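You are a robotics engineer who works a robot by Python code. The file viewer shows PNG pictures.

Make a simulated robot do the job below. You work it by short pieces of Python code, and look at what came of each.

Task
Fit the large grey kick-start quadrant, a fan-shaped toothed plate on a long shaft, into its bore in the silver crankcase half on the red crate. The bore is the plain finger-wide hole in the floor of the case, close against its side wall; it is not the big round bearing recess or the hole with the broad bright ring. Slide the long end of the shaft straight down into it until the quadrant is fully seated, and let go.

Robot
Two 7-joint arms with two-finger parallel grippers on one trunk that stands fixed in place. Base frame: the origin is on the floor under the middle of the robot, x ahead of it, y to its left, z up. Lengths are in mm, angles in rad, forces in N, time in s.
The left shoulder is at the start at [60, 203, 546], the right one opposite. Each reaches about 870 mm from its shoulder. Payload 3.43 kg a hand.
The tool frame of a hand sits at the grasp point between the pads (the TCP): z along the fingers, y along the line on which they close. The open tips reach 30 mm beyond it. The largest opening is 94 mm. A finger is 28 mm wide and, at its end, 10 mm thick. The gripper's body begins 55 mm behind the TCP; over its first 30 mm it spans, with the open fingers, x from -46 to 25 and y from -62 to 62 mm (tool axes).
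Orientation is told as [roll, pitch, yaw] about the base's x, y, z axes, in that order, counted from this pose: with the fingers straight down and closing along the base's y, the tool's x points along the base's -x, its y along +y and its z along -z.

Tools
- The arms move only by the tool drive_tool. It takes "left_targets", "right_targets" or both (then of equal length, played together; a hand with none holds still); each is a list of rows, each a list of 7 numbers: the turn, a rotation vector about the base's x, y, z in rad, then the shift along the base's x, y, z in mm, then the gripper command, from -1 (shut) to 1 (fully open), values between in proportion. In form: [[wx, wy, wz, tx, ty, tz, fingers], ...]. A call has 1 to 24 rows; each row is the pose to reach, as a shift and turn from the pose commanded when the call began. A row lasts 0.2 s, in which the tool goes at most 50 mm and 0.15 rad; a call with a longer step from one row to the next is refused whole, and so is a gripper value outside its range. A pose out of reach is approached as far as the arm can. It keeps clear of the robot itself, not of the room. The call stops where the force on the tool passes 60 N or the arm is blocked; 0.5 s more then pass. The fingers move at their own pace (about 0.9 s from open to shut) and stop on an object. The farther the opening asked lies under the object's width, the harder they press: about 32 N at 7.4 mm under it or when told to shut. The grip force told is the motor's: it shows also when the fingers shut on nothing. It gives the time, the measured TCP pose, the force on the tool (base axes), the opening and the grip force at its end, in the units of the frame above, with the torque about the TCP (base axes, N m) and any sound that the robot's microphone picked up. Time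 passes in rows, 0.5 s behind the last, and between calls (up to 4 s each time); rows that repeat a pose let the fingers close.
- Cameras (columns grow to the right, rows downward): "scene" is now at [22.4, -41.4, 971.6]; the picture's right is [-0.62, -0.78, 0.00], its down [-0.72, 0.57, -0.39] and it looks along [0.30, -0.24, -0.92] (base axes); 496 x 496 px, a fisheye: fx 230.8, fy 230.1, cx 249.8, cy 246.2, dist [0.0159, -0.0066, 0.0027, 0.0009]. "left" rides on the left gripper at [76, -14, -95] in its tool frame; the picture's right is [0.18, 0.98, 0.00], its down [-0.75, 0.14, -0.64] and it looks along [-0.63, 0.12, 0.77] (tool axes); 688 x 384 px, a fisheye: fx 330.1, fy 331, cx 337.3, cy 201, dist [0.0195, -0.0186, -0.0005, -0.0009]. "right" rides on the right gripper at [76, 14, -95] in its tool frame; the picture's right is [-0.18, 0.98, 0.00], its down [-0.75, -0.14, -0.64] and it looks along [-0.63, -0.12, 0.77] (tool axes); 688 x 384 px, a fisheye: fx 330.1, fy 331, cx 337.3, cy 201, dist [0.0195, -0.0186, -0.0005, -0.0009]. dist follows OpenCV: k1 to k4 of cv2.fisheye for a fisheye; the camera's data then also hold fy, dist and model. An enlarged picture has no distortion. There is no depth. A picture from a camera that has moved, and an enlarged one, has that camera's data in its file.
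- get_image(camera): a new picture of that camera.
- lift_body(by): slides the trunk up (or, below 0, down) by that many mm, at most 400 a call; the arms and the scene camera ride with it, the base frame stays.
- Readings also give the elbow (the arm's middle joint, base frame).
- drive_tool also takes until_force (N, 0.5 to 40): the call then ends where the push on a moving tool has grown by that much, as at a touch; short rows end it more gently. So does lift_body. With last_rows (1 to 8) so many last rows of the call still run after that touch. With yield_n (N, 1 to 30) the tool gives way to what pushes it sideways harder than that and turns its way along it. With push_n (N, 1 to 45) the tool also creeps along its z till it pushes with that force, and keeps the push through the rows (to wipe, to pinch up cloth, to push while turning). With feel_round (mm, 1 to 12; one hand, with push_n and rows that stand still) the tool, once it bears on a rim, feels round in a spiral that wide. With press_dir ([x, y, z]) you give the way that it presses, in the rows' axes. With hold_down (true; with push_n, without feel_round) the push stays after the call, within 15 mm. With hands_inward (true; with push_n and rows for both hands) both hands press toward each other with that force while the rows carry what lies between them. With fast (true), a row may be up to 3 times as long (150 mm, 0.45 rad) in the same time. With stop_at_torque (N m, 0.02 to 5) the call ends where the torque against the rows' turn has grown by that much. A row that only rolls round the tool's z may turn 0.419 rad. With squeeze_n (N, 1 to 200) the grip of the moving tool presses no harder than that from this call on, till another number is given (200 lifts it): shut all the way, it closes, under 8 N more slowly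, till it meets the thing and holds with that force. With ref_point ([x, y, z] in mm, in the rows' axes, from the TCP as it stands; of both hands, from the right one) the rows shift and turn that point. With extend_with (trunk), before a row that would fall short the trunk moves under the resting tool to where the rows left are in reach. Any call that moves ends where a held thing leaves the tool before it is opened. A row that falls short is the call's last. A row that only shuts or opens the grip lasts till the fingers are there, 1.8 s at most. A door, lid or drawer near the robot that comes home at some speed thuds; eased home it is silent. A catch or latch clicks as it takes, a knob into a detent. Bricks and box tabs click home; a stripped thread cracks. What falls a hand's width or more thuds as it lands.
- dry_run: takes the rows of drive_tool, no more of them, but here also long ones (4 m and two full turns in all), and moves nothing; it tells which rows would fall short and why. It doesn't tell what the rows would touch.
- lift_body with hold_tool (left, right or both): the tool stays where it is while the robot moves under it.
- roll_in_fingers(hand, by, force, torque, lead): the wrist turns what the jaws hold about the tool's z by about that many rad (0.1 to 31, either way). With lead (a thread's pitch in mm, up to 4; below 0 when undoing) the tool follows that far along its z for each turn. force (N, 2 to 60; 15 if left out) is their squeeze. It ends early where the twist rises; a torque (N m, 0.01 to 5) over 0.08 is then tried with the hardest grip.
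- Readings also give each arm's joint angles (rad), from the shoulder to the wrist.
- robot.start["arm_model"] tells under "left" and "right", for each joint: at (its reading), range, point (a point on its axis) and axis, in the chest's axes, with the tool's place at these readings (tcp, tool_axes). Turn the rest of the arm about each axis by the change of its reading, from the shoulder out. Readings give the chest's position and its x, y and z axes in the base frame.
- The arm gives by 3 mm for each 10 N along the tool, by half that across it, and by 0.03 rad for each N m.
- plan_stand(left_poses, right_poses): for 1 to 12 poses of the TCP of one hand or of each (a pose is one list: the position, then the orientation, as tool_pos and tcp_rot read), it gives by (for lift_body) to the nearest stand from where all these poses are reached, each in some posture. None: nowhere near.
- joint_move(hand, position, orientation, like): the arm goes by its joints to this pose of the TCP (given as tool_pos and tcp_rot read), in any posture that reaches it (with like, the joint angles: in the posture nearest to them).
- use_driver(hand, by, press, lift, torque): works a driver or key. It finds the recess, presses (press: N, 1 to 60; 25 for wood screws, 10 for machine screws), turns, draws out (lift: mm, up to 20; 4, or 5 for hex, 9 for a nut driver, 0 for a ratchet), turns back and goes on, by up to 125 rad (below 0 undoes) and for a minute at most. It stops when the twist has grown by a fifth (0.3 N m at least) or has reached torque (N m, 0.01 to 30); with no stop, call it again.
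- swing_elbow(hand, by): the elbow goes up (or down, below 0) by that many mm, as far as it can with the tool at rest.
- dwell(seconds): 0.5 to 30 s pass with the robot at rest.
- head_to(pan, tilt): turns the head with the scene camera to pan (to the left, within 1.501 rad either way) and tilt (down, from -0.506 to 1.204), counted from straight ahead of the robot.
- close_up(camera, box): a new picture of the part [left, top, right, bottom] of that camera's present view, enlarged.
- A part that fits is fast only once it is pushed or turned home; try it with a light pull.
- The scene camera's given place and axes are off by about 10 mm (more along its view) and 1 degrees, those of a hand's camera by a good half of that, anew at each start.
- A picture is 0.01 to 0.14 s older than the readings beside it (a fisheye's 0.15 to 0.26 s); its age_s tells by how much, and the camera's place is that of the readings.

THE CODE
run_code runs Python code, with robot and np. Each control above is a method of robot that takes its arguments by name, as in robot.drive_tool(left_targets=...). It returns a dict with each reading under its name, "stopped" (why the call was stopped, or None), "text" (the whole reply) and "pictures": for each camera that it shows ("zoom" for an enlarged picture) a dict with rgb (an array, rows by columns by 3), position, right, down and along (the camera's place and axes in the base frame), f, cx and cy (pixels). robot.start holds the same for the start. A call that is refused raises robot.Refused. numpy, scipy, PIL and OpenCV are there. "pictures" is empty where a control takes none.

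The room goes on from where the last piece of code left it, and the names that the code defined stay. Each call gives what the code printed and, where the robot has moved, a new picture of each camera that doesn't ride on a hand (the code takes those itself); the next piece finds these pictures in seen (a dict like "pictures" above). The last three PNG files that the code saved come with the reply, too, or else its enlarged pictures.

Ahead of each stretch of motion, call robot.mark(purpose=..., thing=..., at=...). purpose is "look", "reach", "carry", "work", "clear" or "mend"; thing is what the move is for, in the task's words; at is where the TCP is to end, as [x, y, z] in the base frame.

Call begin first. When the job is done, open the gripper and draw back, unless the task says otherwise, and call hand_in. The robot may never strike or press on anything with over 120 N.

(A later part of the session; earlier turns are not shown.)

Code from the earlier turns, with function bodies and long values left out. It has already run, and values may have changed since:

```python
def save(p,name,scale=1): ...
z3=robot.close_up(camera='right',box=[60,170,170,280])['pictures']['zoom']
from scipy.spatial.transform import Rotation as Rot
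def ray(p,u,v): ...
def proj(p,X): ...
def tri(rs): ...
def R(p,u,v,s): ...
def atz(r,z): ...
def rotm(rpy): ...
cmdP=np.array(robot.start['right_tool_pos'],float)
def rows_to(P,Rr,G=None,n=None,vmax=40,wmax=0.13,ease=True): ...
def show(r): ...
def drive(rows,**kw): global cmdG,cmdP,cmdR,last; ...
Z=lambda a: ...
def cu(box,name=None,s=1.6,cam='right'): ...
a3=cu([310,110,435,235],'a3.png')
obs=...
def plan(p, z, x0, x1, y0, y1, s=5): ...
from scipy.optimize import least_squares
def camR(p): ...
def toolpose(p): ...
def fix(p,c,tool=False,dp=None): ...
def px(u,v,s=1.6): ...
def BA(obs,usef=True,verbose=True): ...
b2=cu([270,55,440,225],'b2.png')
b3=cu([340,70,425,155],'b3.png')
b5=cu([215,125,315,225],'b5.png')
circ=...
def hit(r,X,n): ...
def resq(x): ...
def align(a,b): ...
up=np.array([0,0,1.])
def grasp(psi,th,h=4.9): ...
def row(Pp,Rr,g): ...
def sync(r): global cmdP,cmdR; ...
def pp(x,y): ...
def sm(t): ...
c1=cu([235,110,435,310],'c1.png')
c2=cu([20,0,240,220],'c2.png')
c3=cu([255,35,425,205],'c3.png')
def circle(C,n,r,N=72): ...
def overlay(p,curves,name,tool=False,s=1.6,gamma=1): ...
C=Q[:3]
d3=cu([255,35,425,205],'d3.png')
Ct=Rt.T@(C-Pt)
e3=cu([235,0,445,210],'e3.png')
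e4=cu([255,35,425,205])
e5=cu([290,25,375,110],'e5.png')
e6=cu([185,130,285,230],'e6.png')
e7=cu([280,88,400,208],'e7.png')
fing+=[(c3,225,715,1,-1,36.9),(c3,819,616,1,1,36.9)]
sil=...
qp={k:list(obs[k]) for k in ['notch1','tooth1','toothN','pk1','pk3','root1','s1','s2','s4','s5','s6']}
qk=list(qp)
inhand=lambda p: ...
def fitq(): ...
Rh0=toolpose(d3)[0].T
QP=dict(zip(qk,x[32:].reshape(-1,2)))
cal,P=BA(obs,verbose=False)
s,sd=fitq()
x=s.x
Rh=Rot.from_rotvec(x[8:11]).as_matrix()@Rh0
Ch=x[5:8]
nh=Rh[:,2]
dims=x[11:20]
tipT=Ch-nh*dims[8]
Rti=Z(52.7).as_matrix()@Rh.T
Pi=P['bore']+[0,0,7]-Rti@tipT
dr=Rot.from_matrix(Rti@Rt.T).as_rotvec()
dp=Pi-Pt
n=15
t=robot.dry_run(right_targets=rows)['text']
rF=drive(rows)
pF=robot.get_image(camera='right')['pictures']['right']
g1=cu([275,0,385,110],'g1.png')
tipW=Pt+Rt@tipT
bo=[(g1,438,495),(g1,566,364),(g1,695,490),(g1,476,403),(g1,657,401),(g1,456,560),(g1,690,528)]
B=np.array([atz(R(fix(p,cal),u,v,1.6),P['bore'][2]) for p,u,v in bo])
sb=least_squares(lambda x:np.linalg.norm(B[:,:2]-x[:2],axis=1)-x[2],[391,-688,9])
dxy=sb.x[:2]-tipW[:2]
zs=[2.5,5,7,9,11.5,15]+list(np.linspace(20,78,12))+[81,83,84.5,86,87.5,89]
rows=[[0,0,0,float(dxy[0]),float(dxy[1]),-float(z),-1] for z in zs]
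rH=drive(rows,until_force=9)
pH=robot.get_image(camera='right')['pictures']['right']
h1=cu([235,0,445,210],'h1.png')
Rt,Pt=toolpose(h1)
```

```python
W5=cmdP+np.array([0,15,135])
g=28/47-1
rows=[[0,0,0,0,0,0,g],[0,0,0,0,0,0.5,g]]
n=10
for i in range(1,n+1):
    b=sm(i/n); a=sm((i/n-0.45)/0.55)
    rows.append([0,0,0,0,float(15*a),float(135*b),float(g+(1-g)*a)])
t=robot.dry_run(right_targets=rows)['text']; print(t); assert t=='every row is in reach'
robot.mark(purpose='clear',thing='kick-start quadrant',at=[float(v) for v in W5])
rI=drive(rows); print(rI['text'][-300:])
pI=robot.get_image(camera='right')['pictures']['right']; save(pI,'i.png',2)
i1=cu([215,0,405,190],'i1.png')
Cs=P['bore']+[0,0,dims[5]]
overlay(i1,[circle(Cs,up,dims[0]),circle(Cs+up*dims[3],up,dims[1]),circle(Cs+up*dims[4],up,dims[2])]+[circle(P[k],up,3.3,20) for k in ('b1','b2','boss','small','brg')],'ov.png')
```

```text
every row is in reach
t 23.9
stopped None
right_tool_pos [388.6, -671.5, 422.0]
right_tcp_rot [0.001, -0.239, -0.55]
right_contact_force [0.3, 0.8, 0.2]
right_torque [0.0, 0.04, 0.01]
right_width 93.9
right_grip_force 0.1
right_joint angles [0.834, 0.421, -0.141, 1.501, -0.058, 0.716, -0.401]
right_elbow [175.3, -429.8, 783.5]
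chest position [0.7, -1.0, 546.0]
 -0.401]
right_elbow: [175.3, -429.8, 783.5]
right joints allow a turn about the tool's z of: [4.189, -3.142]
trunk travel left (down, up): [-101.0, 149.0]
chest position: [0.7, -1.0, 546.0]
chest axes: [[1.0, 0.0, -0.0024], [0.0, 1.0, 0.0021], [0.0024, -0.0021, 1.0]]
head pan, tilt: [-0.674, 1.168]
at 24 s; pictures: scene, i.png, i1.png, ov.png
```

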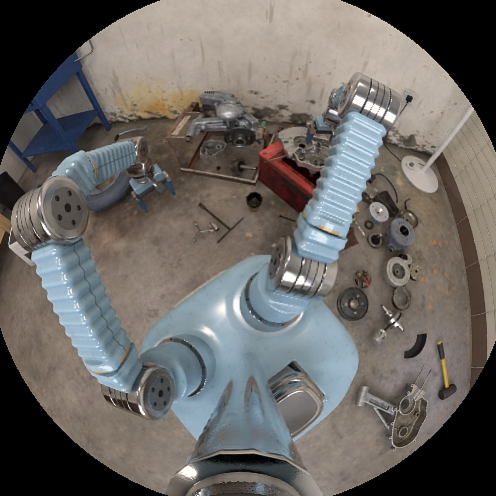

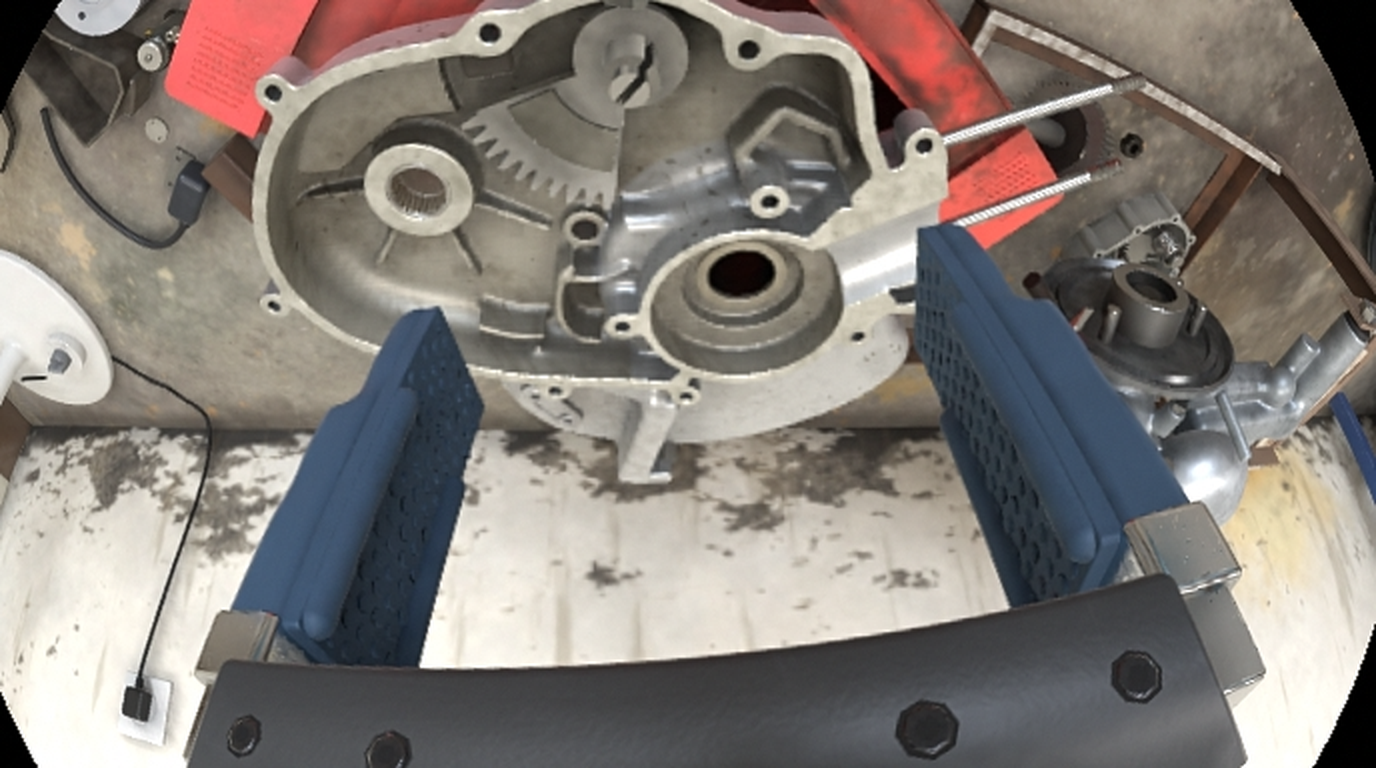

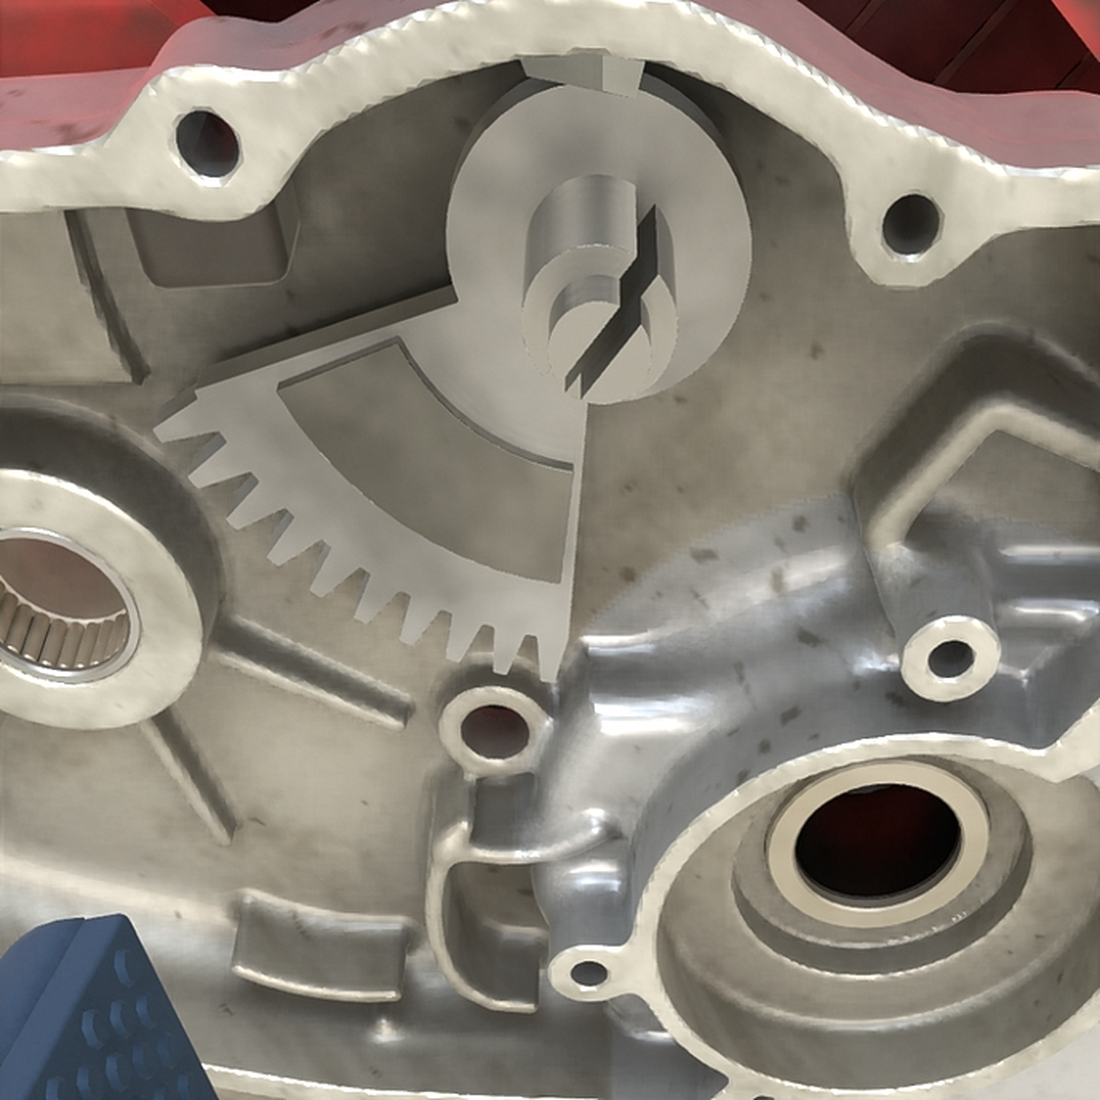

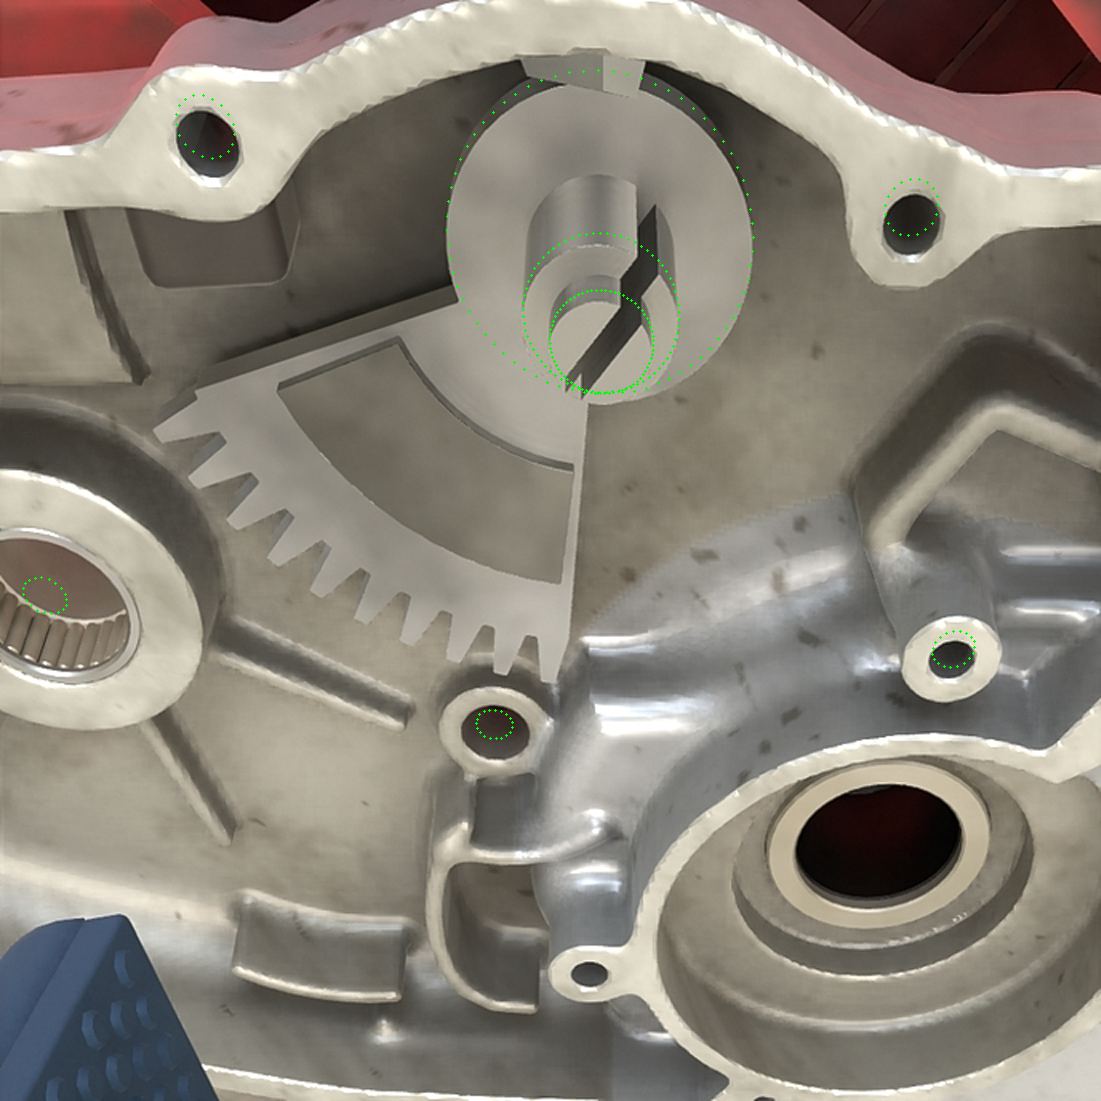

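```python
ob={'b1':(912,224),'b2':(208,144),'boss':(951,659),'small':(496,731),'brg':(45,604)}
f=lambda d: np.concatenate([proj(fix(i1,cal,dp=d),P[k])[0]-px(*v) for k,v in ob.items()]+[d[:3]/3,d[3:]/0.005])
s2=least_squares(f,np.zeros(6),x_scale='jac'); q=fix(i1,cal,dp=s2.x); print(s2.x[:3],np.degrees(s2.x[3:]),s2.fun[:10])
X,e=tri([R(q,600,352,1.6),(P['bore'],up)]); print('stub top',X,e,'expected z',P['bore'][2]+dims[5]+dims[4])
```

```text
[-1.66  1.29 -0.68] [-0.11 -0.17  0.1 ] [-0.43 -0.23  0.01 -0.35  0.67  0.3  -1.27  0.26  0.97  0.2 ]
stub top [ 391.71 -688.75  277.45] [0.16, 0.16] expected z 278.8705332179027
at 24 s; pictures: none, as the robot has not moved
```

Request:
hand_in()

```text
Handed in.
```

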